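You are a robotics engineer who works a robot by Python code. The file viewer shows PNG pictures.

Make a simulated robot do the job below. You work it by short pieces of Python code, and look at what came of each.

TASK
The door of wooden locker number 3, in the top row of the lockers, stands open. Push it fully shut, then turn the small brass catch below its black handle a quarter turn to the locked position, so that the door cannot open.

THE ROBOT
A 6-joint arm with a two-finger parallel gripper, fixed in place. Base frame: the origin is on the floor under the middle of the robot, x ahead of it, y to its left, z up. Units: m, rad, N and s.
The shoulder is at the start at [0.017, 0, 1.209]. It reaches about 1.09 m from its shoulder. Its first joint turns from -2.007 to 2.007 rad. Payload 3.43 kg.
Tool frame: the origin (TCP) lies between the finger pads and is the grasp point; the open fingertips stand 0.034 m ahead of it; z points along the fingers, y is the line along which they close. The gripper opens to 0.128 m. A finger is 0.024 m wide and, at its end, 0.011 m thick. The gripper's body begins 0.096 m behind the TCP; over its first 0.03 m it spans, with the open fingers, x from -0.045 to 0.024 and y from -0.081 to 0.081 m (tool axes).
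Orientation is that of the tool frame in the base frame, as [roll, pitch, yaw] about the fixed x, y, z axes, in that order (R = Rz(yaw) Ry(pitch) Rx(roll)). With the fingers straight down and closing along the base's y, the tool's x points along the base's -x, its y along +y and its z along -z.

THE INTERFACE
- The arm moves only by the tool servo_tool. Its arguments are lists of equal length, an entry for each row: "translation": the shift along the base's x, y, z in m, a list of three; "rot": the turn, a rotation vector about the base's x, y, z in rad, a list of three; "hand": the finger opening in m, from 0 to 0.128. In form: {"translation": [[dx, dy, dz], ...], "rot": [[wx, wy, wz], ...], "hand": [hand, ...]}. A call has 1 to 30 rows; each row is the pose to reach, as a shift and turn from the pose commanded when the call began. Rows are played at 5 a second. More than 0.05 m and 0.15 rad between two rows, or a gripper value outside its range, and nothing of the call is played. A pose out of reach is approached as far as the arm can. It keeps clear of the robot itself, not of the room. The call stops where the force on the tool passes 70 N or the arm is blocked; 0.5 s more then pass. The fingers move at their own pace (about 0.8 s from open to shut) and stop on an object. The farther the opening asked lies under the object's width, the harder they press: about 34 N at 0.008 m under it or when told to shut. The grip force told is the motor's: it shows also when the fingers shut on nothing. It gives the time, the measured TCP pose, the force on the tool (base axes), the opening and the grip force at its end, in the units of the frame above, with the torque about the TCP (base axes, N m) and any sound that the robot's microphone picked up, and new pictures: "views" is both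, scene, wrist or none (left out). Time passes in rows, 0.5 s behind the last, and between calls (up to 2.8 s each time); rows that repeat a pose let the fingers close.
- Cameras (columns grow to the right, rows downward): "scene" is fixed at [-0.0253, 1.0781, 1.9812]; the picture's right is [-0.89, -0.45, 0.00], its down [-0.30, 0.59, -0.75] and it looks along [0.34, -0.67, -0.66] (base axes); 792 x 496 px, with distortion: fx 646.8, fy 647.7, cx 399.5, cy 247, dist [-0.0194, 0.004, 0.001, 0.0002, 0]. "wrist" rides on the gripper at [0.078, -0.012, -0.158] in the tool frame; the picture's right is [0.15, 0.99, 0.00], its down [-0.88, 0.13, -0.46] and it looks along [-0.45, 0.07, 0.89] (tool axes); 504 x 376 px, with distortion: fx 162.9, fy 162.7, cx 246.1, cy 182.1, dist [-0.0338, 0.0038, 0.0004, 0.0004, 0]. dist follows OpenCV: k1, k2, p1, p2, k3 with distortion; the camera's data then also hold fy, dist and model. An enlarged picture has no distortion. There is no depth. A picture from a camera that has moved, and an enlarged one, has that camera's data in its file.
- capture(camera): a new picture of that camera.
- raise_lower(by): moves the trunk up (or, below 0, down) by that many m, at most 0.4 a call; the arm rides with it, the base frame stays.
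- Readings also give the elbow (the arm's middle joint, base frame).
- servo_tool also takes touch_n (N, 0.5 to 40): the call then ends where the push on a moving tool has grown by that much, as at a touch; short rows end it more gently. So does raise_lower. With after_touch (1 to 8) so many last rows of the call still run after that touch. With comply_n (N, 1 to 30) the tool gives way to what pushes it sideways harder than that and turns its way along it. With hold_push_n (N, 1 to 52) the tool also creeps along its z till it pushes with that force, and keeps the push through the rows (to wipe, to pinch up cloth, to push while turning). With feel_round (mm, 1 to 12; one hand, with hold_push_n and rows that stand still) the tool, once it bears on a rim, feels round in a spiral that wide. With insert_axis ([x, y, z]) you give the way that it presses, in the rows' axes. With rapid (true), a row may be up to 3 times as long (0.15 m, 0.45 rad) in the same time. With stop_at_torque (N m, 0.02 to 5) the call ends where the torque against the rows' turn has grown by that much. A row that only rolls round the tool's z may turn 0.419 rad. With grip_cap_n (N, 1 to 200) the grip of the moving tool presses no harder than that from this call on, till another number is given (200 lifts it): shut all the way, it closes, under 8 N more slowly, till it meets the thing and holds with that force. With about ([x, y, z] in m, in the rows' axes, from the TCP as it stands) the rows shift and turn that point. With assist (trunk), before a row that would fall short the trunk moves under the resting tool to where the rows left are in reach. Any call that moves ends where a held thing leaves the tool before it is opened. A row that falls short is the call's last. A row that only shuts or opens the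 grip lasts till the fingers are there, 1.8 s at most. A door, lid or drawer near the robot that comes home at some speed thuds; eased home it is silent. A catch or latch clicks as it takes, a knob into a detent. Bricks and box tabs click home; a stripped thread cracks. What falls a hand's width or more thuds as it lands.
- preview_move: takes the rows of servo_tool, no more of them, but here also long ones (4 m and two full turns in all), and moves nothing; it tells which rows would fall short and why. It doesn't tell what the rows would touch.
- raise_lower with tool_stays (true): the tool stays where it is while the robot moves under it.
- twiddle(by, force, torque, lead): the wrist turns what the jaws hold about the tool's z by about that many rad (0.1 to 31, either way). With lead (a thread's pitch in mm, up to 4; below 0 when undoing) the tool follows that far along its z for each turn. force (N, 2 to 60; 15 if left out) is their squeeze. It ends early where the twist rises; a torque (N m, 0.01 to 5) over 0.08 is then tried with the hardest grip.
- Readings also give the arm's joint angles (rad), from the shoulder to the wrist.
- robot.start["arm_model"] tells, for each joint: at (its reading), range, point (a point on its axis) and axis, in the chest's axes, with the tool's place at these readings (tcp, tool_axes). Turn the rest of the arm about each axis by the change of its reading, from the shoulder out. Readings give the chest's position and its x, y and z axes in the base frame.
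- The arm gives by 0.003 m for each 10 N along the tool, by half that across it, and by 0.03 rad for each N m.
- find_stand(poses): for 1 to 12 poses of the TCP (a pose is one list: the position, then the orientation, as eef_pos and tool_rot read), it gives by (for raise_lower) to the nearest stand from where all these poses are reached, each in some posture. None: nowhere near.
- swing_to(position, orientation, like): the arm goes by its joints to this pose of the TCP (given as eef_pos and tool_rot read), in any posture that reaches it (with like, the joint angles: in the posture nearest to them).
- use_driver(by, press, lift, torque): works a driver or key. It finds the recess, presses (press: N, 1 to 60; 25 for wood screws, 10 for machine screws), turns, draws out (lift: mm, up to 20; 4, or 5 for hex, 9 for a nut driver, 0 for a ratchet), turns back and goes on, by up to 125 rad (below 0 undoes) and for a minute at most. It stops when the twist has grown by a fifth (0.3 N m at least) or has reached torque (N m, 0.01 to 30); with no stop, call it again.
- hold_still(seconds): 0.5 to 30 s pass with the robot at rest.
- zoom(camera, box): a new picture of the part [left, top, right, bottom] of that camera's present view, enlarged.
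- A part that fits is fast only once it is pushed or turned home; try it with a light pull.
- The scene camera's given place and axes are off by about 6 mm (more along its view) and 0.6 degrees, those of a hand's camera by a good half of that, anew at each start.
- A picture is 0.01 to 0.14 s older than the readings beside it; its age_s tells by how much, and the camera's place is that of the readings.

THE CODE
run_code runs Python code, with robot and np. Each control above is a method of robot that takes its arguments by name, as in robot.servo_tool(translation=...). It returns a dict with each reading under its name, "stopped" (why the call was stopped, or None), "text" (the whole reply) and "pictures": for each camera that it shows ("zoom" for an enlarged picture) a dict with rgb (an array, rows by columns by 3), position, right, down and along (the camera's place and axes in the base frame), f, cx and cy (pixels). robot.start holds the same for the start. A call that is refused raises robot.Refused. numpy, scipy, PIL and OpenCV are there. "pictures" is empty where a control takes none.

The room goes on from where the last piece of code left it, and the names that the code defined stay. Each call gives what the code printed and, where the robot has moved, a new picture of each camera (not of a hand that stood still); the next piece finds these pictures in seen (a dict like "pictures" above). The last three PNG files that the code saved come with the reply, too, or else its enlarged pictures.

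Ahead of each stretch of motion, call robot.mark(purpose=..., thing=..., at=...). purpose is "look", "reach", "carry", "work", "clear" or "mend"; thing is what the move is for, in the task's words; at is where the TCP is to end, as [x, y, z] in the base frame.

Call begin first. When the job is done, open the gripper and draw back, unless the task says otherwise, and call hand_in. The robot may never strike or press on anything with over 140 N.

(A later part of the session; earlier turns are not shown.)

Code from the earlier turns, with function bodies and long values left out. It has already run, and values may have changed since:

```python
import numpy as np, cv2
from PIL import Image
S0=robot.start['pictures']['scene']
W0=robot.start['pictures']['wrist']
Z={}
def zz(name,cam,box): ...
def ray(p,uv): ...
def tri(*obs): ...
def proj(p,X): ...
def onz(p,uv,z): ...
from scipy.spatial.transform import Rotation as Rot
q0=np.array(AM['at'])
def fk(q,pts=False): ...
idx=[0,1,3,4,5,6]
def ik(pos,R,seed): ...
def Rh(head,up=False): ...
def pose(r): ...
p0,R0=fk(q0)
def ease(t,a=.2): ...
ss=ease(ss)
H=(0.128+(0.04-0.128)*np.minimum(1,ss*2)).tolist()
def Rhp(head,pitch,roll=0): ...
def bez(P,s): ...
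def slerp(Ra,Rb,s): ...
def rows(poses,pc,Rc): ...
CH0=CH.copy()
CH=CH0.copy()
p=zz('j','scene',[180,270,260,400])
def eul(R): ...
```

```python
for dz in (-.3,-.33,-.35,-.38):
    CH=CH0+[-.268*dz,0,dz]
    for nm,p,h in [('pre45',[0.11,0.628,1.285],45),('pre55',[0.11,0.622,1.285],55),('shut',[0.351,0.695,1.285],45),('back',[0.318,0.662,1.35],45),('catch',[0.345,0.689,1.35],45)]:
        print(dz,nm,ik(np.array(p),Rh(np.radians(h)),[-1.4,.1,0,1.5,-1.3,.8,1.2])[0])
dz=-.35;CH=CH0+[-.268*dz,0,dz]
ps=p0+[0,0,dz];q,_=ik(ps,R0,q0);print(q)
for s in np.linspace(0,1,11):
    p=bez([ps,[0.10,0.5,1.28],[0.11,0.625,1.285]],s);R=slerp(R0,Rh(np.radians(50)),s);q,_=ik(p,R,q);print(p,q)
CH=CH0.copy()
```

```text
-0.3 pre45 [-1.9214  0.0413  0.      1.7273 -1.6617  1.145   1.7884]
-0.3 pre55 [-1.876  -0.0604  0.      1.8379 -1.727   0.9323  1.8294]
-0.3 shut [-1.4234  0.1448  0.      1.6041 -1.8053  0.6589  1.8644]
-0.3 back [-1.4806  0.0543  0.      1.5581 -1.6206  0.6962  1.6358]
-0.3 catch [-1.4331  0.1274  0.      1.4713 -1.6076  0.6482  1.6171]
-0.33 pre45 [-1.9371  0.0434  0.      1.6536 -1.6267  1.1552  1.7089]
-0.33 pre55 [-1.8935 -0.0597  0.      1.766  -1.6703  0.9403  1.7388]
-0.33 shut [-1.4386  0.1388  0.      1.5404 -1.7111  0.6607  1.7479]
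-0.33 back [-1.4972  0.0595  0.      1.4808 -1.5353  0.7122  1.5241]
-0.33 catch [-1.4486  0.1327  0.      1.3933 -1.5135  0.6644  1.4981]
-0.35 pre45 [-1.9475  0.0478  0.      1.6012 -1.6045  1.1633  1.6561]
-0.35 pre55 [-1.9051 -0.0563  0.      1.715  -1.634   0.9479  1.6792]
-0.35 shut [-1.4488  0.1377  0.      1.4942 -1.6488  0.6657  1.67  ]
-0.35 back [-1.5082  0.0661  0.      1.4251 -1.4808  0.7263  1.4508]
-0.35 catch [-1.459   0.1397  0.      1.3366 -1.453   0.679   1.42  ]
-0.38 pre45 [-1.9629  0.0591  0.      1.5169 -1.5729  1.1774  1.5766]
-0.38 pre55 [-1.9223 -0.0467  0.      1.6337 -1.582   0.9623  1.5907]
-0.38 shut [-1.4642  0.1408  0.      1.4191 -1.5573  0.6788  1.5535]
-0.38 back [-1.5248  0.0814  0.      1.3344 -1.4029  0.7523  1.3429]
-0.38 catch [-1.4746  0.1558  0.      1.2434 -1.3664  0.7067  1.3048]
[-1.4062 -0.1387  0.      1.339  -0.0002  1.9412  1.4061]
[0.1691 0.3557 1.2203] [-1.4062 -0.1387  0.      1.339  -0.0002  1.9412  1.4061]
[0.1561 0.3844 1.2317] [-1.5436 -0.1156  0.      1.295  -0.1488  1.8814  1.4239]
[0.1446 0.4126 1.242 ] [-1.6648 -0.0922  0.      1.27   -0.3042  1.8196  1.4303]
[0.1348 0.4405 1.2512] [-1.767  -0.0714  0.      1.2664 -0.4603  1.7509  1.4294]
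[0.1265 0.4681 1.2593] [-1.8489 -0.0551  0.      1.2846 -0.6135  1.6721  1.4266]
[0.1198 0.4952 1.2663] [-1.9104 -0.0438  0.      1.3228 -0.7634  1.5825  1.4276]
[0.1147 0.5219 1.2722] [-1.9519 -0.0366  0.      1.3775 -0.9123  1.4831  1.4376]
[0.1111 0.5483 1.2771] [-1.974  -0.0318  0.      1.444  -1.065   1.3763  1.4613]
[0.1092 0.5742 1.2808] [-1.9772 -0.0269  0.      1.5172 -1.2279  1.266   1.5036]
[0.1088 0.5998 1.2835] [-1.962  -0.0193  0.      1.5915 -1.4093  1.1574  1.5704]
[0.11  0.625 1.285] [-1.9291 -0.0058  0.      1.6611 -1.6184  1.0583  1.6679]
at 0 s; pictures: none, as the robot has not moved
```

```python
HG=np.array([0.185,0.911])  # hinge guess
def contact(th,r,z):
    # th: heading of door's inward normal in degrees (0.4 open, 44.9 shut)
    a=np.radians(th);n=np.array([np.cos(a),np.sin(a)]);u=np.array([np.sin(a),-np.cos(a)])
    return np.r_[HG+r*u-0.004*n,z]
for h,pt,pe in [(48,44,0),(48,38,-6),(48,44,10)]:
    R1=Rhp(h,pt);tip=np.array([0.155,0.632,1.285]);p1=tip-R1@[0,0.031,0.034]
    poses=[(bez([p0,[0.17,0.46,1.46],[0.13,0.54,1.35],p1],s),Rhp(-180+(h+180)*s,90+(pt-90)*s**3)) for s in np.linspace(0,1,13)[1:]]
    for s in np.linspace(0,1,10):
        R=Rhp(h+(45-h)*s,pt+(pe-pt)*s);poses.append((contact(.4+44.5*s,.28,1.285)-R@[0,.031,.034],R))
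    poses+=[(np.array([0.318,0.662,1.30]),Rhp(45,0)),(np.array([0.318,0.662,1.35]),Rhp(45,0)),(np.array([0.345,0.689,1.35]),Rhp(45,0)),(np.array([0.345,0.689,1.35]),Rhp(45,0,45)),(np.array([0.345,0.689,1.35]),Rhp(45,0,95))]
    q=q0
    for i,(p,R) in enumerate(poses):
        q,_=ik(p,R,q)
        if pe==0:print(i+1,p,'cam',p+R@[.078,-.012,-.158],q)
    T,W=rows(poses,p0,R0)
    print(h,pt,robot.preview_move(translation=T,rot=W,hand=[.04]*len(T))['text'])
```

```text
1 [0.1685 0.3813 1.5428] cam [0.0987 0.3446 1.7008] [-1.1898 -0.0499  0.      1.3217  0.0004  1.87    0.8583]
2 [0.1664 0.406  1.5155] cam [0.1128 0.3489 1.6738] [-1.2146 -0.0191  0.      1.358   0.002   1.8058  0.5518]
3 [0.1631 0.43   1.4887] cam [0.1318 0.3597 1.6477] [-1.2392  0.0189  0.      1.3826  0.0031  1.7522  0.2449]
4 [0.1588 0.4533 1.4626] cam [0.1527 0.3793 1.6229] [-1.2664  0.0657  0.      1.3929 -0.0018  1.7126 -0.0603]
5 [0.1537 0.4762 1.4375] cam [0.1717 0.4088 1.5998] [-1.2995  0.1205  0.      1.3888 -0.0205  1.6866 -0.3604]
6 [0.1481 0.4988 1.4136] cam [0.1842 0.4472 1.5786] [-1.3413  0.1788  0.      1.3752 -0.0608  1.6673 -0.6518]
7 [0.1421 0.5211 1.3911] cam [0.1863 0.4913 1.5595] [-1.393   0.2326  0.      1.3633 -0.1277  1.6409 -0.9312]
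8 [0.1361 0.5434 1.3703] cam [0.1758 0.5359 1.5423] [-1.4528  0.2709  0.      1.3705 -0.2214  1.5873 -1.1941]
9 [0.1302 0.5658 1.3515] cam [0.1528 0.5743 1.5264] [-1.5163  0.2825  0.      1.4164 -0.3381  1.4838 -1.4316]
10 [0.1246 0.5883 1.3347] cam [0.1215 0.6    1.5109] [-1.5751  0.2606  0.      1.5153 -0.4744  1.3113 -1.6298]
11 [0.1197 0.6112 1.3204] cam [0.0893 0.6081 1.4943] [-1.615   0.208   0.      1.6675 -0.638   1.0576 -1.7701]
12 [0.1156 0.6346 1.3086] cam [0.0669 0.5984 1.4745] [-1.6139  0.1421  0.      1.8547 -0.8754  0.7158 -1.8078]
13 [0.1436 0.6335 1.3086] cam [0.0948 0.5974 1.4745] [-1.5579  0.1389  0.      1.8588 -0.8599  0.6763 -1.8583]
14 [0.1664 0.6332 1.3064] cam [0.1081 0.587  1.4666] [-1.5321  0.1319  0.      1.9134 -1.0451  0.6161 -1.7003]
15 [0.1892 0.6351 1.3041] cam [0.1216 0.5795 1.4575] [-1.504   0.1369  0.      1.9573 -1.2624  0.5754 -1.5084]
16 [0.2118 0.6393 1.3017] cam [0.1352 0.5746 1.4471] [-1.4744  0.1541  0.      1.99   -1.5024  0.5605 -1.2921]
17 [0.234  0.6456 1.2991] cam [0.1488 0.5727 1.4355] [-1.4443  0.1832  0.      2.0107 -1.7431  0.5754 -1.0733]
18 [0.2557 0.654  1.2964] cam [0.1623 0.5735 1.4228] [-1.4144  0.2238  0.      2.0186 -1.9601  0.6185 -0.8765]
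19 [0.2767 0.6645 1.2936] cam [0.1756 0.5771 1.4091] [-1.3856  0.275   0.      2.013  -2.1393  0.6838 -0.7161]
20 [0.2968 0.6771 1.2908] cam [0.1886 0.5836 1.3945] [-1.3586  0.3354  0.      1.9933 -2.2796  0.7633 -0.5936]
21 [0.3159 0.6915 1.2879] cam [0.2014 0.5927 1.3791] [-1.334   0.4037  0.      1.9589 -2.3868  0.85   -0.5041]
22 [0.3338 0.7077 1.285 ] cam [0.2136 0.6045 1.363 ] [-1.3122  0.4783  0.      1.9096 -2.4682  0.9379 -0.4408]
23 [0.318 0.662 1.3  ] cam [0.1978 0.5588 1.378 ] [-1.3195  0.367   0.      2.0475 -2.472   0.9618 -0.4252]
24 [0.318 0.662 1.35 ] cam [0.1978 0.5588 1.428 ] [-1.3195  0.2888  0.      2.0139 -2.4171  0.8759 -0.5155]
25 [0.345 0.689 1.35 ] cam [0.2248 0.5858 1.428 ] [-1.283   0.3543  0.      1.9157 -2.4406  0.8332 -0.5162]
26 [0.345 0.689 1.35 ] cam [0.2663 0.5443 1.4136] [-1.2829  0.3543  0.      1.9158 -2.4407  0.8332  0.2693]
27 [0.345 0.689 1.35 ] cam [0.289  0.5216 1.3552] [-1.2829  0.3543  0.      1.9158 -2.4408  0.8332  1.1421]
48 44 every row is in reach
48 38 every row is in reach
48 44 every row is in reach
at 0 s; pictures: scene, wrist
```

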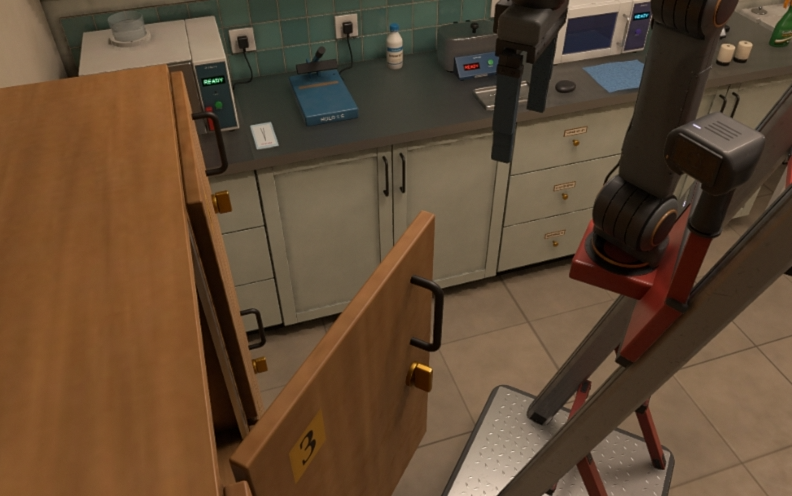

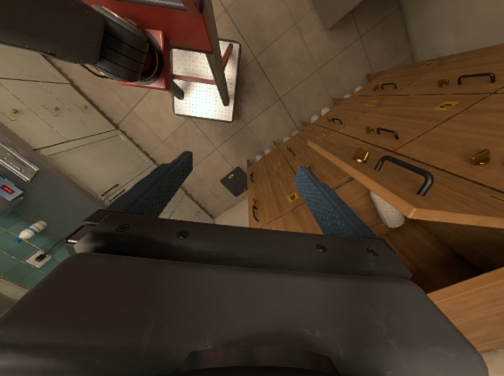

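```python
def boxd(P,lo,hi): return np.linalg.norm(np.maximum(0,np.maximum(np.array(lo)-P,P-np.array(hi))),axis=1)
def doord(P): return np.minimum.reduce([boxd(P,[.181,.585,1.14],[.2,.912,1.557]),boxd(P,[.133,.636,1.404],[.181,.648,1.517]),boxd(P,[.148,.634,1.328],[.181,.65,1.372])])
def grid(xs,ys,zs): return np.array([[x,y,z] for x in xs for y in ys for z in zs])
def clear(p,R,w):
    f=grid([-.012,.012],[-w/2-.013,w/2+.013],np.linspace(-.096,.034,8));b=grid([-.045,.03],np.linspace(-.085,.085,5),[-.096,-.126,-.16]);c=np.array([[.078,-.012,-.158],[.085,0,-.175]])
    return np.array([doord(p+X@R.T).min() for X in (f,b,c)])
h1,pt1=50,40
R1=Rhp(h1,pt1);p1=np.array([0.152,0.632,1.28])-R1@[0,0.031,0.034]
def reach(s):
    return bez([p0,[0.19,0.385,1.49],[0.225,0.41,1.39],[0.13,0.47,1.33],p1],s),Rhp(-180+(h1+180)*(1-(1-s)**1.25),90+(pt1-90)*s**2.6)
def hw(s): return 0.128+(0.04-0.128)*min(1,s/0.55)
sv=np.linspace(0,1,21)[1:];poses=[reach(s) for s in sv];q=q0
for s,(p,R) in zip(sv,poses):
    q,_=ik(p,R,q);print(round(s,2),p,'cam',p+R@[.078,-.012,-.158],clear(p,R,hw(s)),q[idx].round(2))
T,W=rows(poses,p0,R0)
print(robot.preview_move(translation=T,rot=W,hand=[hw(s) for s in sv])['text'])
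```

```text
0.05 [0.1734 0.3615 1.554 ] cam [0.1008 0.3307 1.712 ] [0.1504 0.1598 0.3084] [-1.16 -0.08  1.32  0.    1.9   0.91]
0.1 [0.1778 0.3673 1.5372] cam [0.1151 0.3199 1.6954] [0.1534 0.1434 0.3063] [-1.15 -0.08  1.36  0.    1.86  0.66]
0.15 [0.1818 0.3732 1.5202] cam [0.1329 0.3126 1.6787] [0.1591 0.134  0.3023] [-1.15 -0.07  1.4   0.    1.82  0.41]
0.2 [0.1852 0.3794 1.5031] cam [0.1526 0.3098 1.6622] [0.1657 0.133  0.296 ] [-1.15 -0.07  1.44  0.    1.78  0.17]
0.25 [0.1877 0.386  1.4861] cam [0.1729 0.3122 1.6459] [0.1714 0.1392 0.287 ] [-1.15 -0.05  1.47 -0.    1.75 -0.06]
0.3 [0.1891 0.393  1.4692] cam [0.1919 0.3201 1.6301] [0.1752 0.1413 0.2747] [-1.16 -0.04  1.49 -0.01  1.72 -0.28]
0.35 [0.1893 0.4007 1.4526] cam [0.2081 0.3334 1.6148] [0.166  0.1322 0.2583] [-1.18 -0.02  1.52 -0.03  1.7  -0.5 ]
0.4 [0.1882 0.4092 1.4365] cam [0.2202 0.3514 1.6002] [0.1449 0.1094 0.2384] [-1.2  -0.    1.54 -0.05  1.67 -0.7 ]
0.45 [0.1857 0.4187 1.4208] cam [0.2271 0.3732 1.5864] [0.1263 0.0762 0.2155] [-1.23  0.02  1.55 -0.08  1.64 -0.88]
0.5 [0.1819 0.4292 1.4058] cam [0.228  0.3978 1.5733] [0.1117 0.0484 0.19  ] [-1.27  0.03  1.57 -0.13  1.61 -1.06]
0.55 [0.1769 0.441  1.3914] cam [0.2229 0.4237 1.561 ] [0.1005 0.036  0.163 ] [-1.31  0.05  1.6  -0.17  1.56 -1.21]
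0.6 [0.1707 0.4543 1.3778] cam [0.2119 0.4497 1.5495] [0.0916 0.046  0.1358] [-1.36  0.06  1.62 -0.23  1.51 -1.36]
0.65 [0.1635 0.4691 1.3651] cam [0.1958 0.4745 1.5386] [0.084  0.032  0.1105] [-1.41  0.06  1.65 -0.29  1.45 -1.48]
0.7 [0.1556 0.4857 1.3532] cam [0.1757 0.4973 1.5282] [0.0668 0.0315 0.0879] [-1.46  0.07  1.69 -0.35  1.37 -1.6 ]
0.75 [0.1472 0.5042 1.3422] cam [0.1531 0.5173 1.5182] [0.0467 0.0509 0.0732] [-1.51  0.07  1.73 -0.42  1.27 -1.69]
0.8 [0.1386 0.5248 1.3322] cam [0.1297 0.5344 1.5083] [0.0347 0.0545 0.0721] [-1.55  0.07  1.77 -0.5   1.17 -1.76]
0.85 [0.1303 0.5477 1.3231] cam [0.1071 0.5487 1.4982] [0.0414 0.0718 0.0824] [-1.58  0.07  1.82 -0.59  1.05 -1.81]
0.9 [0.1227 0.573  1.315 ] cam [0.0869 0.561  1.4876] [0.0245 0.0817 0.0881] [-1.61  0.07  1.86 -0.69  0.91 -1.83]
0.95 [0.1163 0.6011 1.308 ] cam [0.0701 0.5725 1.476 ] [0.0187 0.0809 0.0894] [-1.62  0.09  1.9  -0.83  0.77 -1.79]
1.0 [0.1115 0.632  1.3019] cam [0.0567 0.5854 1.4632] [0.0225 0.063  0.0915] [-1.63  0.12  1.93 -1.03  0.66 -1.67]
every row is in reach
at 0 s; pictures: scene, wrist
```

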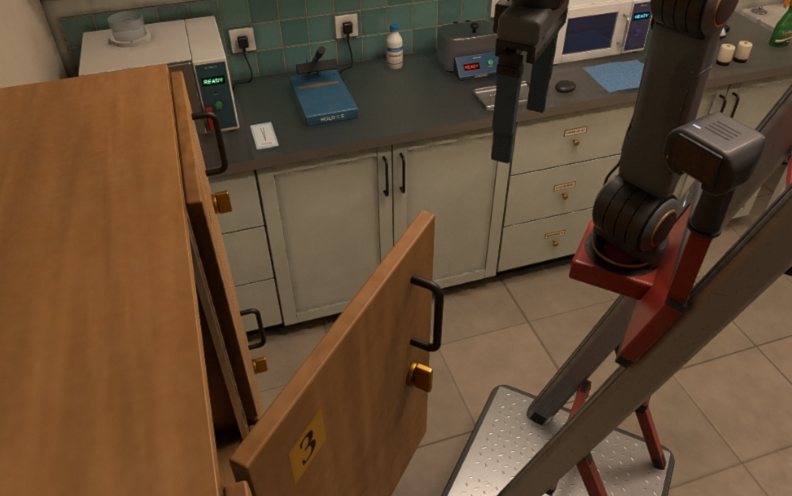

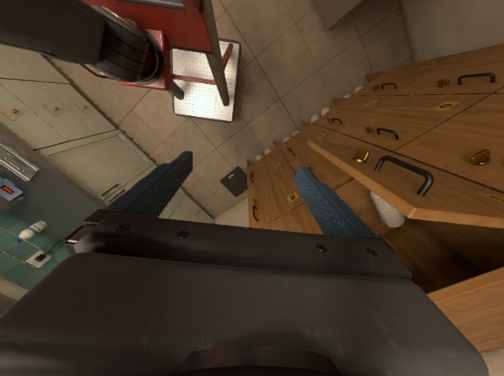

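```python
def reach(s):
    return bez([p0,[0.19,0.37,1.49],[0.225,0.385,1.39],[0.125,0.425,1.33],p1],s),Rhp(-180+(h1+180)*(1-(1-s)**1.3),90+(pt1-90)*s**2.6)
def sample(fn,a,b,dp=0.035,da=0.143,ea=.12):
    sv=np.linspace(a,b,301);P=[fn(s) for s in sv]
    c=np.r_[0,np.cumsum([max(np.linalg.norm(P[i+1][0]-P[i][0])/dp,Rot.from_matrix(P[i+1][1]@P[i][1].T).magnitude()/da) for i in range(300)])]
    n=int(np.ceil(c[-1]/(1-ea)))
    return np.interp(ease(np.arange(1,n+1)/n,ea)*c[-1],c,sv)
pc,Rc=p0.copy(),R0.copy()
def go(poses,hand,**k):
    global pc,Rc,last
    T,W=rows(poses,pc,Rc)
    if np.isscalar(hand):hand=[hand]*len(T)
    last=robot.servo_tool(translation=T,rot=W,hand=[float(h) for h in hand],**k)
    if last['stopped'] is None: pc,Rc=poses[-1]
    else: pc,Rc=pose(last)
    print(last['text']);print('aim',poses[-1][0],'rot err',Rot.from_matrix(pose(last)[1]@poses[-1][1].T).as_rotvec())
    return last
print(np.min([clear(*reach(s),hw(s)) for s in np.linspace(0,1,60)],axis=0))
sv=np.linspace(0,1,25)[1:];T,W=rows([reach(s) for s in sv],p0,R0)
pv=robot.preview_move(translation=T,rot=W,hand=[hw(s) for s in sv])['text'];print(pv)
sv=sample(reach,0,.52);print(len(sv),clear(*reach(.52),.04))
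if pv.startswith('every'):
    robot.mark(purpose='reach',thing='door of locker number 3',at=p1.tolist())
    go([reach(s) for s in sv],[hw(s*.55/.52) for s in sv])
```

```text
[0.0194 0.0529 0.0913]
every row is in reach
20 [0.1335 0.0663 0.2013]
time: 4.5
eef_pos: [0.1796, 0.4067, 1.4001]
tool_rot: [3.137, -0.159, -0.675]
ft_force: [-0.1, -0.6, -0.2]
moment: [0.0, -0.02, 0.02]
width: 0.0407
grasp_force: 0.0
joint angles: [-1.274, -0.026, 0.0, 1.653, -0.147, 1.578, -1.189]
elbow: [0.0233, 0.0283, 1.6309]
joints allow a turn about the tool's z of: [4.189, -1.745]
trunk travel left (down, up): [-0.724, 0.066]
chest position: [0.0163, 0.0014, 1.2092]
chest axes: [[1.0, 0.0, 0.0], [0.0, 1.0, -0.0001], [0.0, 0.0001, 1.0]]
aim [0.1787 0.4089 1.3999] rot err [-0.0033  0.0031 -0.0024]
at 4 s; pictures: scene, wrist
```

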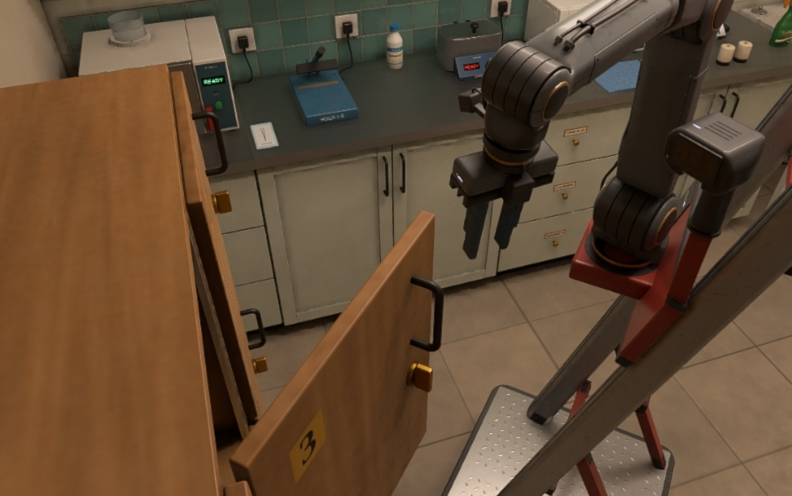

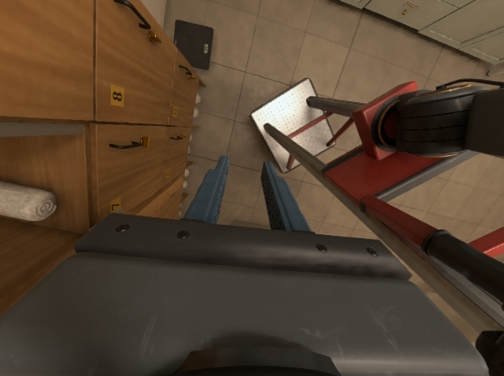

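```python
W1=seen['wrist'];S1=seen['scene']
pm,Rm=pose(last)
CT={k:Rm.T@np.array(W1[k]) for k in ('right','down','along')};CP=Rm.T@(np.array(W1['position'])-pm);print(CP)
def camat(p,R):
    d=dict(W1);d['position']=p+R@CP
    for k in CT:d[k]=R@CT[k]
    return d
for s in np.arange(.52,.85,.04):
    c=camat(*reach(s));cp=c['position']
    print(round(s,2),cp,'hidden below x',round(.199+(.199-cp[0])*.055/(.587-cp[1]),3),proj(c,[[.215,.642,1.39],[.215,.642,1.35],[.215,.642,1.31]]).round().tolist())
p=zz('m','scene',[420,70,600,270]);im=p['rgb'].copy()
for X in [[0,.026,.034],[0,-.026,.034],[.024,.081,-.126],[.024,-.081,-.126],[-.045,-.081,-.126],[-.045,.081,-.126],CP]:
    u=proj(p,pm+Rm@np.array(X))[0];cv2.circle(im,tuple(int(round(a)) for a in u),3,(255,255,0),-1)
Image.fromarray(im).save('m.png')
zz('n','wrist',[0,90,130,190]);
```

```text
[ 0.0762 -0.0111 -0.1597]
0.52 [0.2246 0.3864 1.5697] hidden below x 0.192 [[80.0, 239.0], [104.0, 223.0], [122.0, 211.0]]
0.56 [0.2181 0.4059 1.56  ] hidden below x 0.193 [[54.0, 214.0], [84.0, 201.0], [107.0, 191.0]]
0.6 [0.208  0.4254 1.5507] hidden below x 0.196 [[32.0, 181.0], [71.0, 173.0], [97.0, 168.0]]
0.64 [0.1949 0.4444 1.5419] hidden below x 0.201 [[21.0, 139.0], [66.0, 141.0], [95.0, 142.0]]
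0.68 [0.1793 0.4625 1.5334] hidden below x 0.208 [[25.0, 92.0], [73.0, 106.0], [103.0, 115.0]]
0.72 [0.1619 0.4794 1.5251] hidden below x 0.218 [[48.0, 47.0], [93.0, 75.0], [120.0, 92.0]]
0.76 [0.1437 0.495  1.517 ] hidden below x 0.232 [[88.0, 12.0], [124.0, 51.0], [146.0, 75.0]]
0.8 [0.1254 0.5096 1.509 ] hidden below x 0.251 [[139.0, -7.0], [162.0, 39.0], [176.0, 67.0]]
0.84 [0.1078 0.5233 1.5007] hidden below x 0.278 [[192.0, -10.0], [202.0, 38.0], [208.0, 68.0]]
m 1607.3 120.5 440.9 (498, 792, 3)
n 560.9 910.7 344.7 (376, 504, 3)
at 4 s; pictures: m.png, n.png
```

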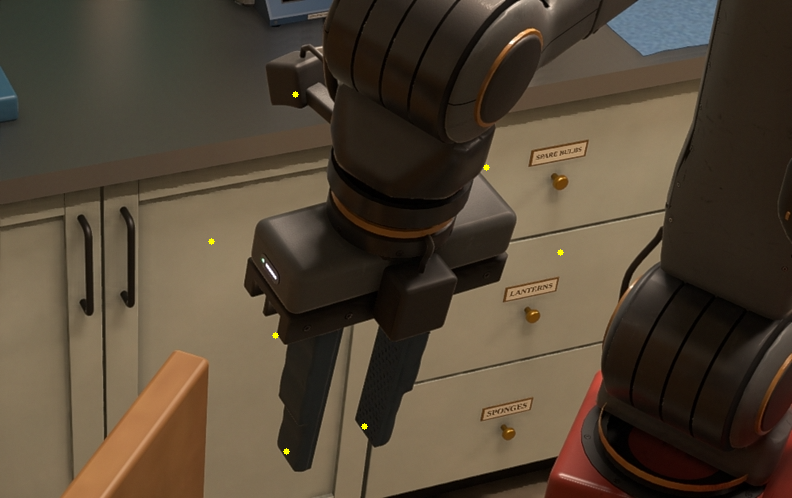

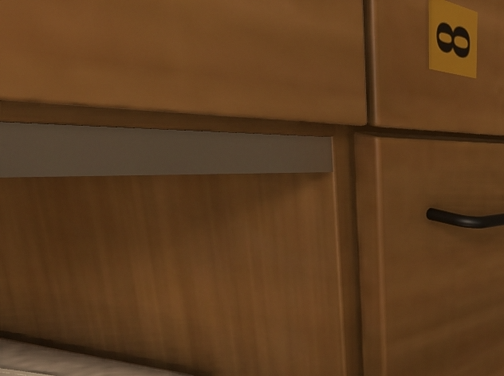

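```python
sv=sample(reach,.52,.645,ea=.05);print(len(sv))
r=go([reach(s) for s in sv],.04,views='wrist');W2=r['pictures']['wrist']
zz('o','wrist',[0,85,130,185]);
```

```text
4
time: 5.8
eef_pos: [0.1611, 0.4391, 1.366]
tool_rot: [-3.142, -0.282, -0.169]
ft_force: [-0.6, 0.0, -0.6]
moment: [-0.01, 0.01, -0.01]
width: 0.0407
grasp_force: 0.0
joint angles: [-1.403, -0.012, 0.0, 1.733, -0.283, 1.428, -1.527]
elbow: [0.0226, 0.0318, 1.6293]
joints allow a turn about the tool's z of: [4.538, -1.396]
trunk travel left (down, up): [-0.724, 0.066]
chest position: [0.0165, 0.0015, 1.2092]
chest axes: [[1.0, 0.0, -0.0001], [0.0, 1.0, -0.0002], [0.0001, 0.0002, 1.0]]
aim [0.1623 0.4408 1.3663] rot err [-0.0009 -0.0028  0.0027]
o 560.2 910.1 363.1 (376, 504, 3)
at 6 s; pictures: scene, wrist, o.png
```

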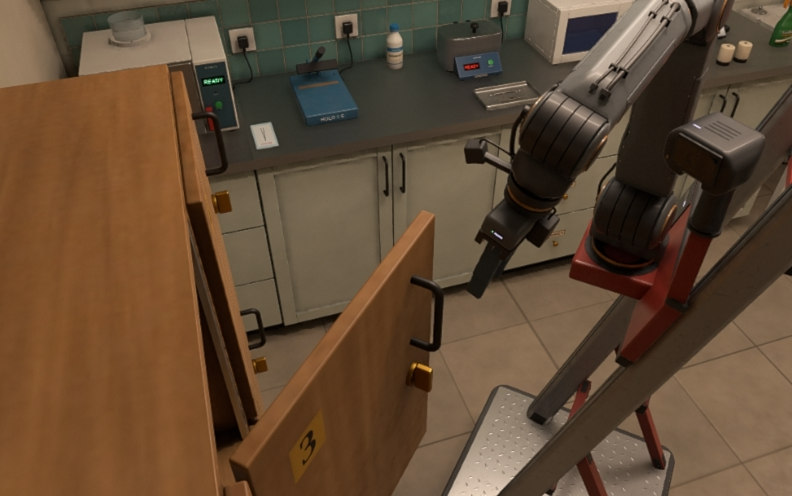

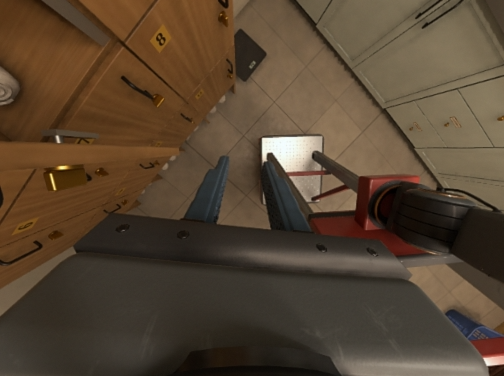

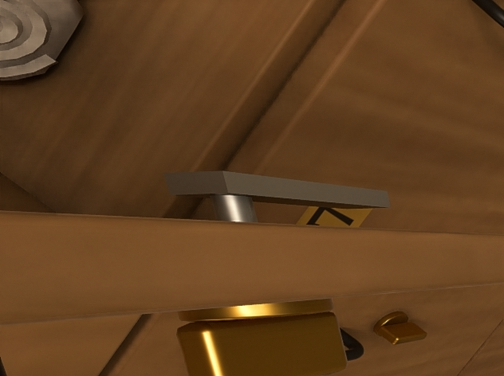

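```python
def onplane(p,uv,n,X0):
    o,d=ray(p,uv);n=np.array(n,float);return o+d*((np.array(X0)-o)@n)/(d@n)
for nm,uv,y in [('shaft',(234,200),.642),('tongue tip in',(388,206),.634),('tongue tip out',(387,192),.634),('tongue top',(226,192),.634),('edge in',(250,223),.587),('edge out',(250,304),.587)]:
    print(nm,onplane(Z['o'],uv,[0,1,0],[0,y,0]))
zz('p','wrist',[25,150,105,205]);
zz('q','wrist',[0,0,200,150]);
```

```text
shaft [0.2139 0.642  1.3549]
tongue tip in [0.2154 0.634  1.3104]
tongue tip out [0.2206 0.634  1.3096]
tongue top [0.2151 0.634  1.364 ]
edge in [0.2032 0.587  1.4045]
edge out [0.1855 0.587  1.4086]
p 917.9 1319.6 216.5 (376, 504, 3)
q 370.4 608.0 449.7 (376, 504, 3)
at 6 s; pictures: p.png, q.png
```

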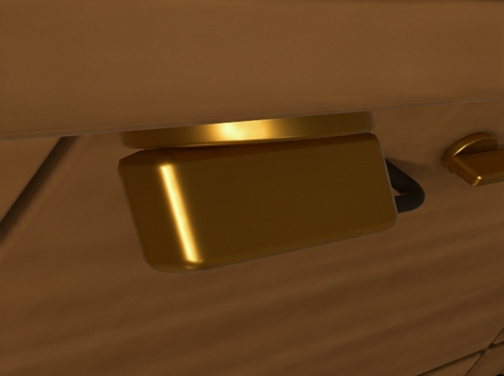

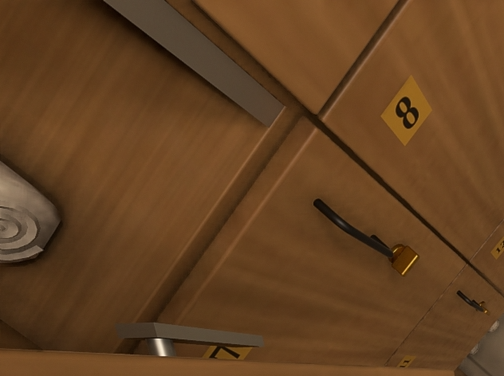

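```python
nC=np.array([np.cos(np.radians(44.9)),np.sin(np.radians(44.9)),0]);uC=np.array([nC[1],-nC[0],0])
def nu(X):return np.array([X@nC,X@uC,X[2]])
X,e=tri((Z['n'],(453,38)),(Z['q'],(406,110)),(Z['z2'],(41,259)));print('label8',X,e,nu(X))
X,e=tri((Z['n'],(430,213)),(Z['q'],(317,202)),(Z['j'],(473,166)));print('handle7 top',X,e,nu(X))
X,e=tri((Z['n'],(366,121)),(Z['q'],(318,112)),(Z['a'],(303,270)));print('door4 corner',X,e,nu(X))
for X in ([0.1756,0.9204,1.556],[0.4154,0.6803,1.556],[0.642,0.4517,1.556],[0.1813,0.9115,1.556],[0.197,0.9122,1.556]):print(nu(np.array(X)))
print(tri((Z['p'],(182,262)),(Z['e'],(308,165)),(Z['f'],(519,190))))
print(tri((Z['p'],(393,226)),(Z['e'],(207,127))))
```

```text
label8 [0.4694 0.6271 1.0805] [0.0034, 0.0036, 0.007] [ 0.7751 -0.1128  1.0805]
handle7 top [0.358  0.6231 1.2862] [0.0424, 0.0536, 0.0944] [ 0.6934 -0.1887  1.2862]
door4 corner [0.4237 0.6772 1.153 ] [0.0038, 0.0031, 0.0066] [ 0.7782 -0.1806  1.153 ]
[ 0.7741 -0.528   1.556 ]
[ 0.7744 -0.1887  1.556 ]
[0.7736 0.1332 1.556 ]
[ 0.7718 -0.5177  1.556 ]
[ 0.7834 -0.5071  1.556 ]
(array([0.1558, 0.6392, 1.3717]), [0.0038, 0.0023, 0.0018])
(array([0.1563, 0.6383, 1.334 ]), [0.0022, 0.0022])
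at 6 s; pictures: none, as the robot has not moved
```

```python
HG=np.array([0.183,0.914]);TIP=np.array([0,.031,.034])
def contact(th,r,z):
    a=np.radians(th);return np.r_[HG+r*np.array([np.sin(a),-np.cos(a)]),z]
th0=np.degrees(np.arctan2(0.152-HG[0],HG[1]-0.632));r0=np.hypot(0.152-HG[0],HG[1]-0.632)
def push(s):
    R=Rhp(h1+(44.9-h1)*s,pt1*(1-s**1.3));return contact(th0+(41.3-th0)*s,r0+0.004*s,1.28)-R@TIP,R
sv=sample(reach,.645,1,dp=.028,ea=.15);A=[reach(s) for s in sv]
B=[push(s) for s in ease(np.arange(1,18)/17,.3)]
T,W=rows(A+B,pc,Rc);pv=robot.preview_move(translation=T,rot=W,hand=[.04]*len(T))['text'];print(len(A),pv)
if pv.startswith('every'):
    r=go(A,.04,views='both');W3=r['pictures']['wrist'];S3=r['pictures']['scene']
    Image.fromarray(W3['rgb']).save('w3.png');Image.fromarray(S3['rgb']).save('s3.png')
    if r['stopped'] is None and np.linalg.norm(r['ft_force'])<4:
        robot.mark(purpose='work',thing='door of locker number 3',at=(B[-1][0]+0.018*nC).tolist())
        go(B,.04)
```

```text
11 every row is in reach
time: 8.6
eef_pos: [0.1121, 0.6311, 1.3024]
tool_rot: [-3.139, -0.874, 0.873]
ft_force: [0.0, 0.3, -0.2]
moment: [-0.02, 0.0, 0.01]
width: 0.0407
grasp_force: 0.1
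joint angles: [-1.628, 0.124, 0.0, 1.925, -1.03, 0.656, -1.676]
elbow: [0.0086, 0.0906, 1.6219]
joints allow a turn about the tool's z of: [4.712, -1.222]
trunk travel left (down, up): [-0.724, 0.066]
chest position: [0.0163, 0.0014, 1.2093]
chest axes: [[1.0, 0.0, 0.0001], [0.0, 1.0, -0.0001], [-0.0001, 0.0001, 1.0]]
aim [0.1115 0.632  1.3019] rot err [0.0021 0.0004 0.0023]
time: 12.3
eef_pos: [0.3256, 0.694, 1.2799]
tool_rot: [2.84, -1.566, 1.086]
ft_force: [0.3, 0.0, 0.4]
moment: [0.01, 0.0, -0.02]
width: 0.0407
grasp_force: 0.0
joint angles: [-1.318, 0.461, 0.0, 1.953, -2.47, 0.955, -0.429]
elbow: [0.0725, 0.2182, 1.5683]
joints allow a turn about the tool's z of: [3.316, -2.443]
trunk travel left (down, up): [-0.724, 0.066]
chest position: [0.0163, 0.0015, 1.2093]
chest axes: [[1.0, 0.0, 0.0001], [0.0, 1.0, -0.0001], [-0.0001, 0.0001, 1.0]]
aim [0.3269 0.6958 1.28  ] rot err [-0.0042  0.0022  0.0008]
at 12 s; pictures: scene, wrist, w3.png, s3.png
```

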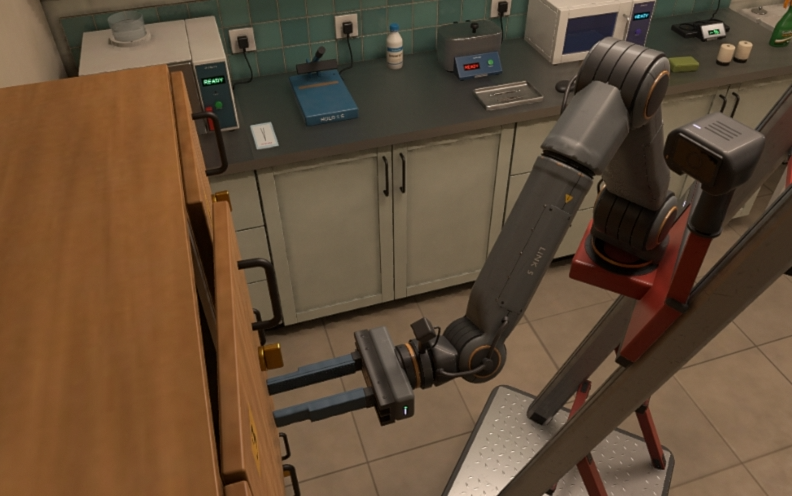

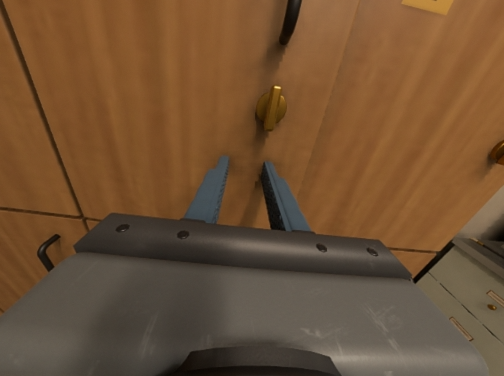

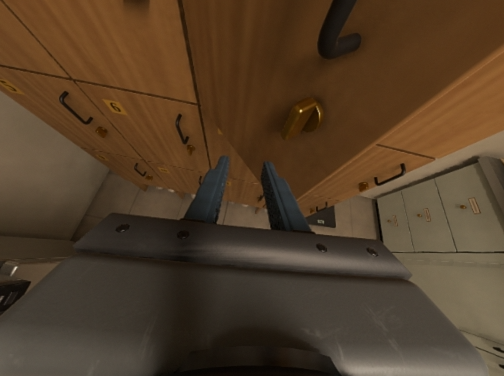

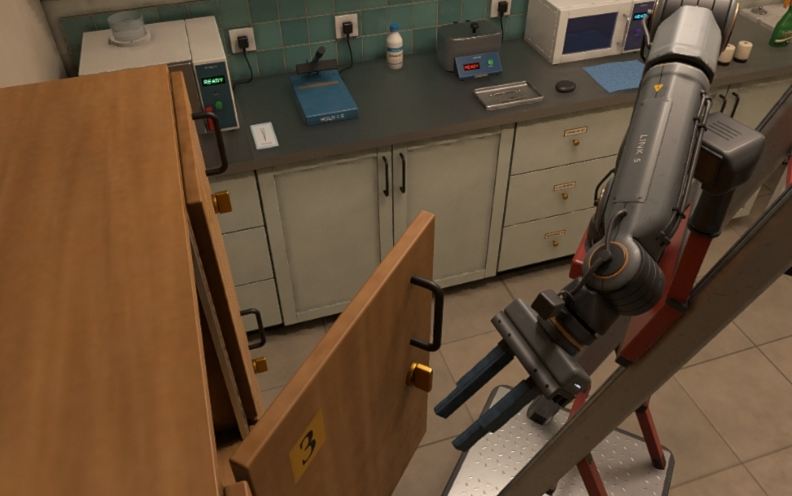

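```python
W4=seen['wrist'];S4=seen['scene']
RL=Rhp(44.9,0);ps=pc.copy()
go([(ps+nC*d,RL) for d in np.arange(1,11)*0.0035],.04,touch_n=5)
print(nu(pose(last)[0]))
zz('r','scene',[150,190,330,420]);zz('s','wrist',[230,75,320,145]);
```

```text
time: 14.6
eef_pos: [0.3441, 0.711, 1.2806]
tool_rot: [2.726, -1.565, 1.204]
ft_force: [-0.1, -1.3, 1.2]
moment: [0.02, -0.02, 0.04]
width: 0.0407
grasp_force: 0.4
joint angles: [-1.299, 0.497, 0.0, 1.888, -2.48, 0.925, -0.438]
elbow: [0.0828, 0.2256, 1.5582]
joints allow a turn about the tool's z of: [3.316, -2.443]
trunk travel left (down, up): [-0.724, 0.066]
chest position: [0.0163, 0.0014, 1.2092]
chest axes: [[1.0, 0.0, 0.0001], [0.0, 1.0, -0.0001], [-0.0001, 0.0001, 1.0]]
heard: click
stopped in row 9: the force on the tool changed by as much as was asked; the commanded pose now lies on the row's line, as far along as the tool got
aim [0.3517 0.7205 1.28  ] rot err [-0.0054  0.0021  0.0048]
[ 0.7456 -0.2607  1.2806]
r 1398.5 741.8 123.5 (498, 792, 3)
s 847.5 98.2 570.1 (376, 504, 3)
at 15 s; pictures: scene, wrist, r.png, s.png
```

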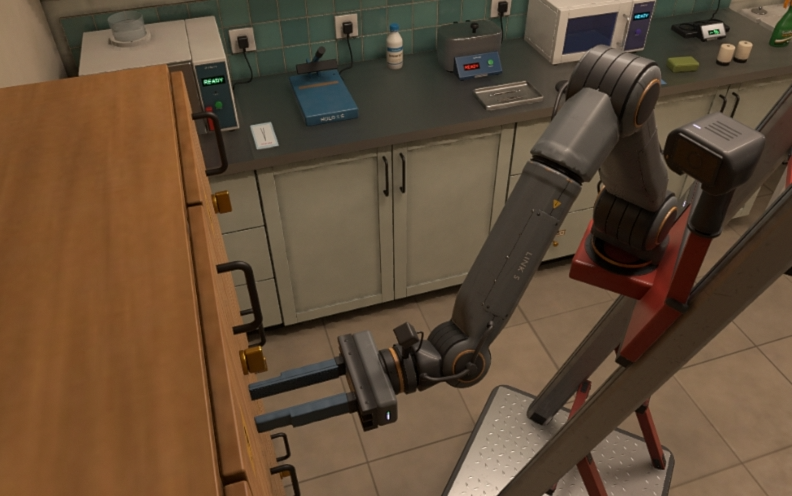

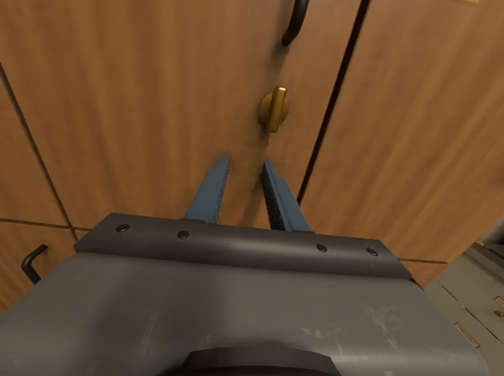

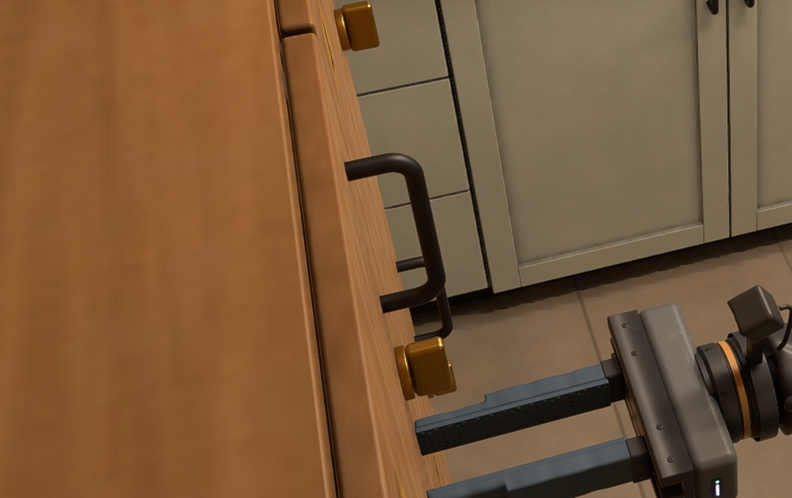

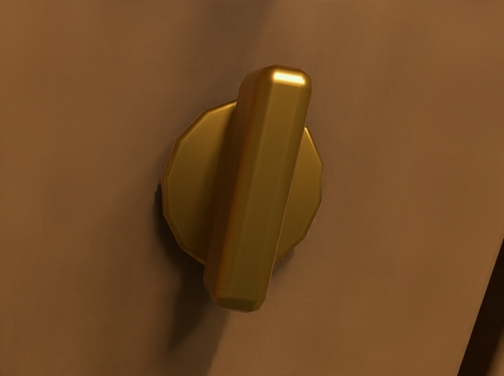

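```python
pm,Rm=pose(last);ND=0.7796
for nm,uv,d in [('rose c',(243,183),.004),('rose l',(163,185),.004),('rose r',(323,180),.004),('pad top',(289,76),.027),('pad bot',(238,303),.027),('pad l',(238,185),.025),('pad r',(289,192),.025)]:
    print(nm,nu(onplane(Z['s'],uv,nC,nC*(ND-d))))
p=zz('t','wrist',[205,140,295,200]);im=p['rgb'].copy()
for X in [[0,.0203,.034],[0,-.0203,.034],[.012,.0203,.034],[.012,-.0203,.034],[-.012,.0203,.034],[-.012,-.0203,.034]]:
    u=proj(p,pm+Rm@np.array(X))[0];print(u);cv2.circle(im,tuple(int(round(a)) for a in u),2,(255,255,0),-1)
Image.fromarray(im).save('t.png')
p=zz('u','scene',[225,335,305,405])
```

```text
rose c [ 0.7756 -0.2434  1.3545]
rose l [ 0.7756 -0.2594  1.3518]
rose r [ 0.7756 -0.2274  1.3575]
pad top [ 0.7526 -0.243   1.3725]
pad bot [ 0.7526 -0.2433  1.3347]
pad l [ 0.7546 -0.2475  1.3546]
pad r [ 0.7546 -0.2381  1.3549]
t 907.0 230.0 256.0 (376, 504, 3)
[321.795  190.2609]
[147.1379 166.5974]
[331.96  141.641]
[152.7684 116.6667]
[312.1399 236.442 ]
[141.7935 213.9905]
u 4594.0 1352.6 -624.6 (498, 792, 3)
at 15 s; pictures: t.png, u.png
```

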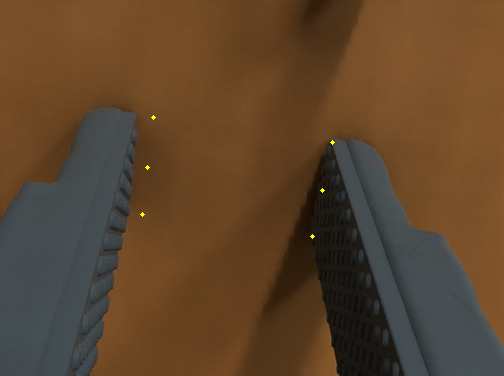

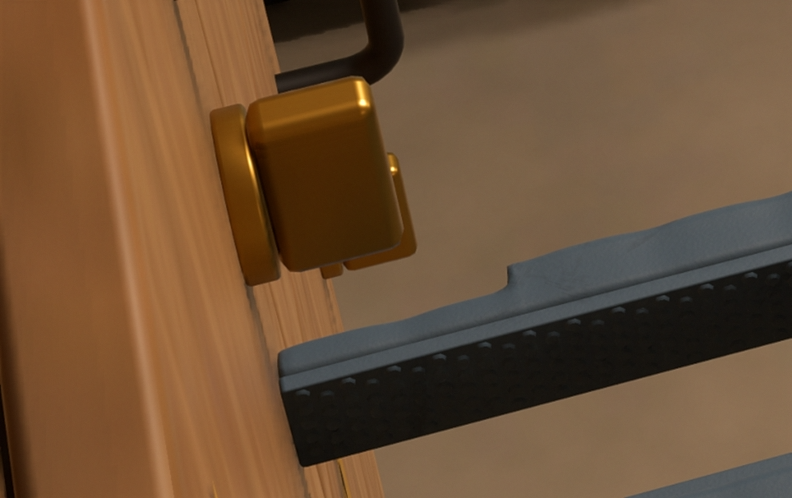

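```python
Rc=RL.copy();ps=pc.copy();up=np.array([0,0,1.])
PG=ps-0.0095*nC+0.019*uC+0.0735*up
robot.mark(purpose='reach',thing='small brass catch',at=PG.tolist())
P=[ps,ps-0.014*nC+0.012*uC+0.006*up,ps-0.012*nC+0.021*uC+0.025*up,PG]
go([(bez(P,s),RL) for s in ease(np.arange(1,8)/7,.3)],.04)
print(nu(pose(last)[0]))
zz('v','wrist',[200,125,300,200]);zz('w','scene',[225,320,305,390]);
```

```text
time: 16.4
eef_pos: [0.3509, 0.6915, 1.3542]
tool_rot: [1.596, -1.568, 2.333]
ft_force: [-0.7, 0.4, -1.4]
moment: [0.01, -0.03, 0.0]
width: 0.0407
grasp_force: 0.1
joint angles: [-1.274, 0.36, 0.0, 1.897, -2.443, 0.819, -0.525]
elbow: [0.0706, 0.1769, 1.5851]
joints allow a turn about the tool's z of: [3.491, -2.443]
trunk travel left (down, up): [-0.724, 0.066]
chest position: [0.0163, 0.0015, 1.2092]
chest axes: [[1.0, 0.0, 0.0], [0.0, 1.0, -0.0002], [0.0, 0.0002, 1.0]]
aim [0.3508 0.6908 1.3541] rot err [-0.002  -0.0019  0.0038]
[ 0.7367 -0.2421  1.3542]
v 810.6 232.4 286.7 (376, 504, 3)
w 4599.3 1353.7 -518.6 (498, 792, 3)
at 16 s; pictures: scene, wrist, v.png, w.png
```

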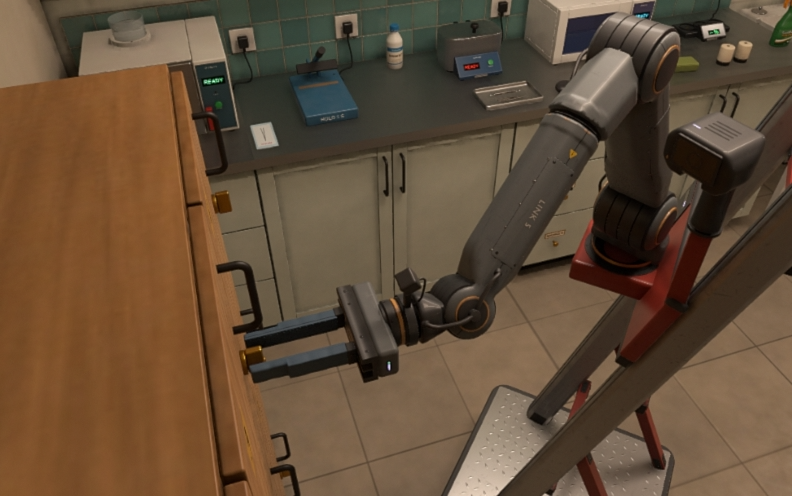

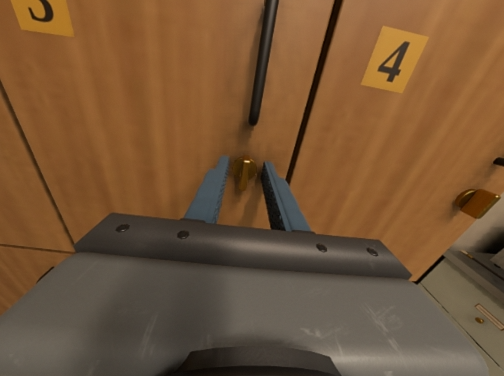

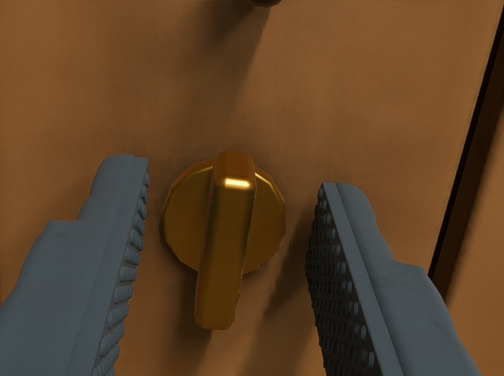

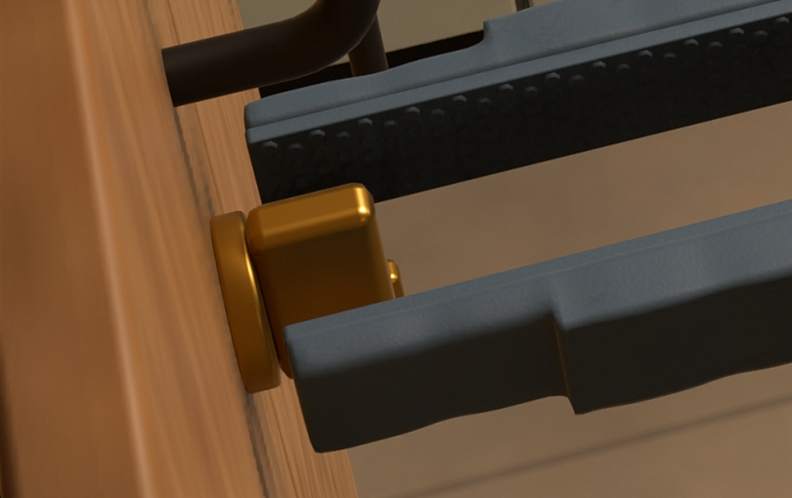

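```python
print(nu(onplane(Z['v'],(224,217),nC,nC*(ND-.004))))
robot.mark(purpose='work',thing='small brass catch',at=PG.tolist())
r=go([(PG,RL)],0.0,grip_cap_n=25)
if r['stopped'] is None and 0.004<r['width']<0.016 and np.linalg.norm(r['ft_force'])<15:
    go([(PG,Rhp(44.9,0,-90*s)) for s in ease(np.arange(1,12)/11,.3)],0.0,stop_at_torque=0.6)
zz('v2','wrist',[200,125,300,200]);zz('w2','scene',[205,300,325,400]);
```

```text
[ 0.7756 -0.245   1.3533]
time: 18.3
eef_pos: [0.3504, 0.6919, 1.3537]
tool_rot: [0.082, -1.569, -2.437]
ft_force: [-1.4, 1.6, -0.4]
mean force: [-0.62, 0.93, -0.21]
moment: [-0.1, 0.09, -0.05]
width: 0.01
grasp_force: 21.1
joint angles: [-1.274, 0.36, 0.0, 1.899, -2.449, 0.822, -0.517]
elbow: [0.0705, 0.1787, 1.5879]
joints allow a turn about the tool's z of: [3.491, -2.443]
trunk travel left (down, up): [-0.724, 0.066]
chest position: [0.0162, 0.0017, 1.2092]
chest axes: [[1.0, 0.0002, 0.0001], [-0.0002, 1.0, -0.0003], [-0.0001, 0.0003, 1.0]]
aim [0.3508 0.6908 1.3541] rot err [ 0.0012 -0.0014  0.0029]
time: 20.8
eef_pos: [0.3492, 0.6929, 1.351]
tool_rot: [1.573, -0.008, 2.358]
ft_force: [-3.7, 3.8, 0.2]
moment: [0.02, 0.08, 0.22]
width: 0.01
grasp_force: 21.2
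joint angles: [-1.278, 0.363, 0.0, 1.897, -2.443, 0.82, -2.082]
elbow: [0.0706, 0.1816, 1.5894]
joints allow a turn about the tool's z of: [5.061, -0.873]
trunk travel left (down, up): [-0.724, 0.066]
chest position: [0.0163, 0.0019, 1.2092]
chest axes: [[1.0, -0.0001, 0.0001], [0.0001, 1.0, -0.0005], [-0.0001, 0.0005, 1.0]]
aim [0.3508 0.6908 1.3541] rot err [0.0041 0.0072 0.0036]
v2 810.6 232.4 286.7 (376, 504, 3)
w2 3217.3 1066.3 -263.4 (498, 792, 3)
at 21 s; pictures: scene, wrist, v2.png, w2.png
```

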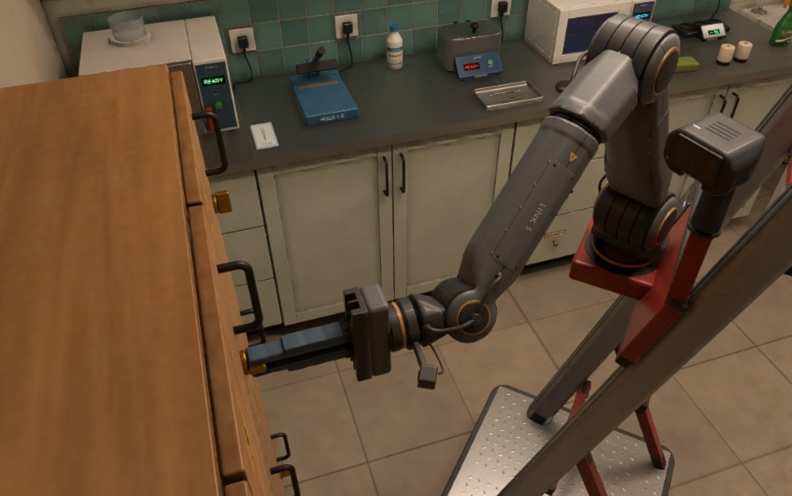

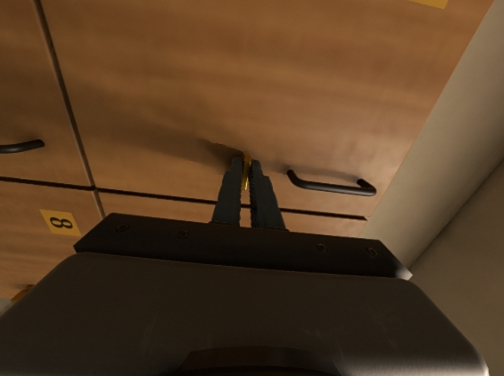

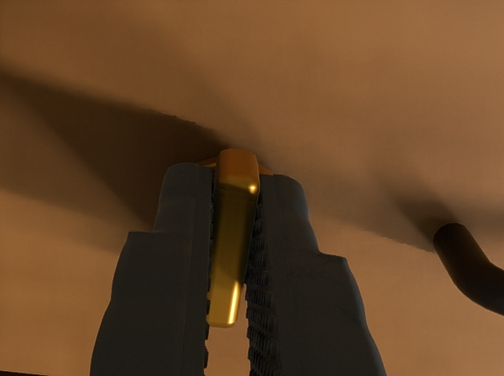

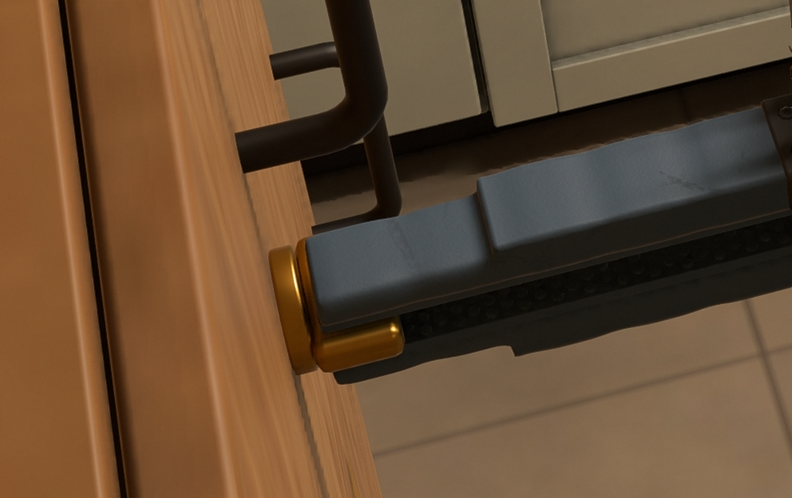

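```python
for a,b in [((331,137),(285,106)),((331,172),(268,126))]:
    print('keeper',nu(onplane(Z['n'],a,nC,nC*(ND+.020))),nu(onplane(Z['q'],b,nC,nC*(ND+.020))))
print('axis',nu(pose(last)[0]),'tongue tip u',nu(pose(last)[0])[1]+0.044)
PB=PG-0.10*nC+0.0*up
back=[(PG+(PB-PG)*s,Rc) for s in ease(np.arange(1,7)/6,.3)]
T,W=rows(back,pc,Rc);print(robot.preview_move(translation=T,rot=W,hand=[.04]*len(T))['text'])
```

```text
keeper [ 0.7996 -0.1946  1.1594] [ 0.7996 -0.194   1.1565]
keeper [ 0.7996 -0.2177  1.1606] [ 0.7996 -0.2166  1.1583]
axis [ 0.7365 -0.2443  1.351 ] tongue tip u -0.20031832107833064
every row is in reach
at 21 s; pictures: scene, wrist
```

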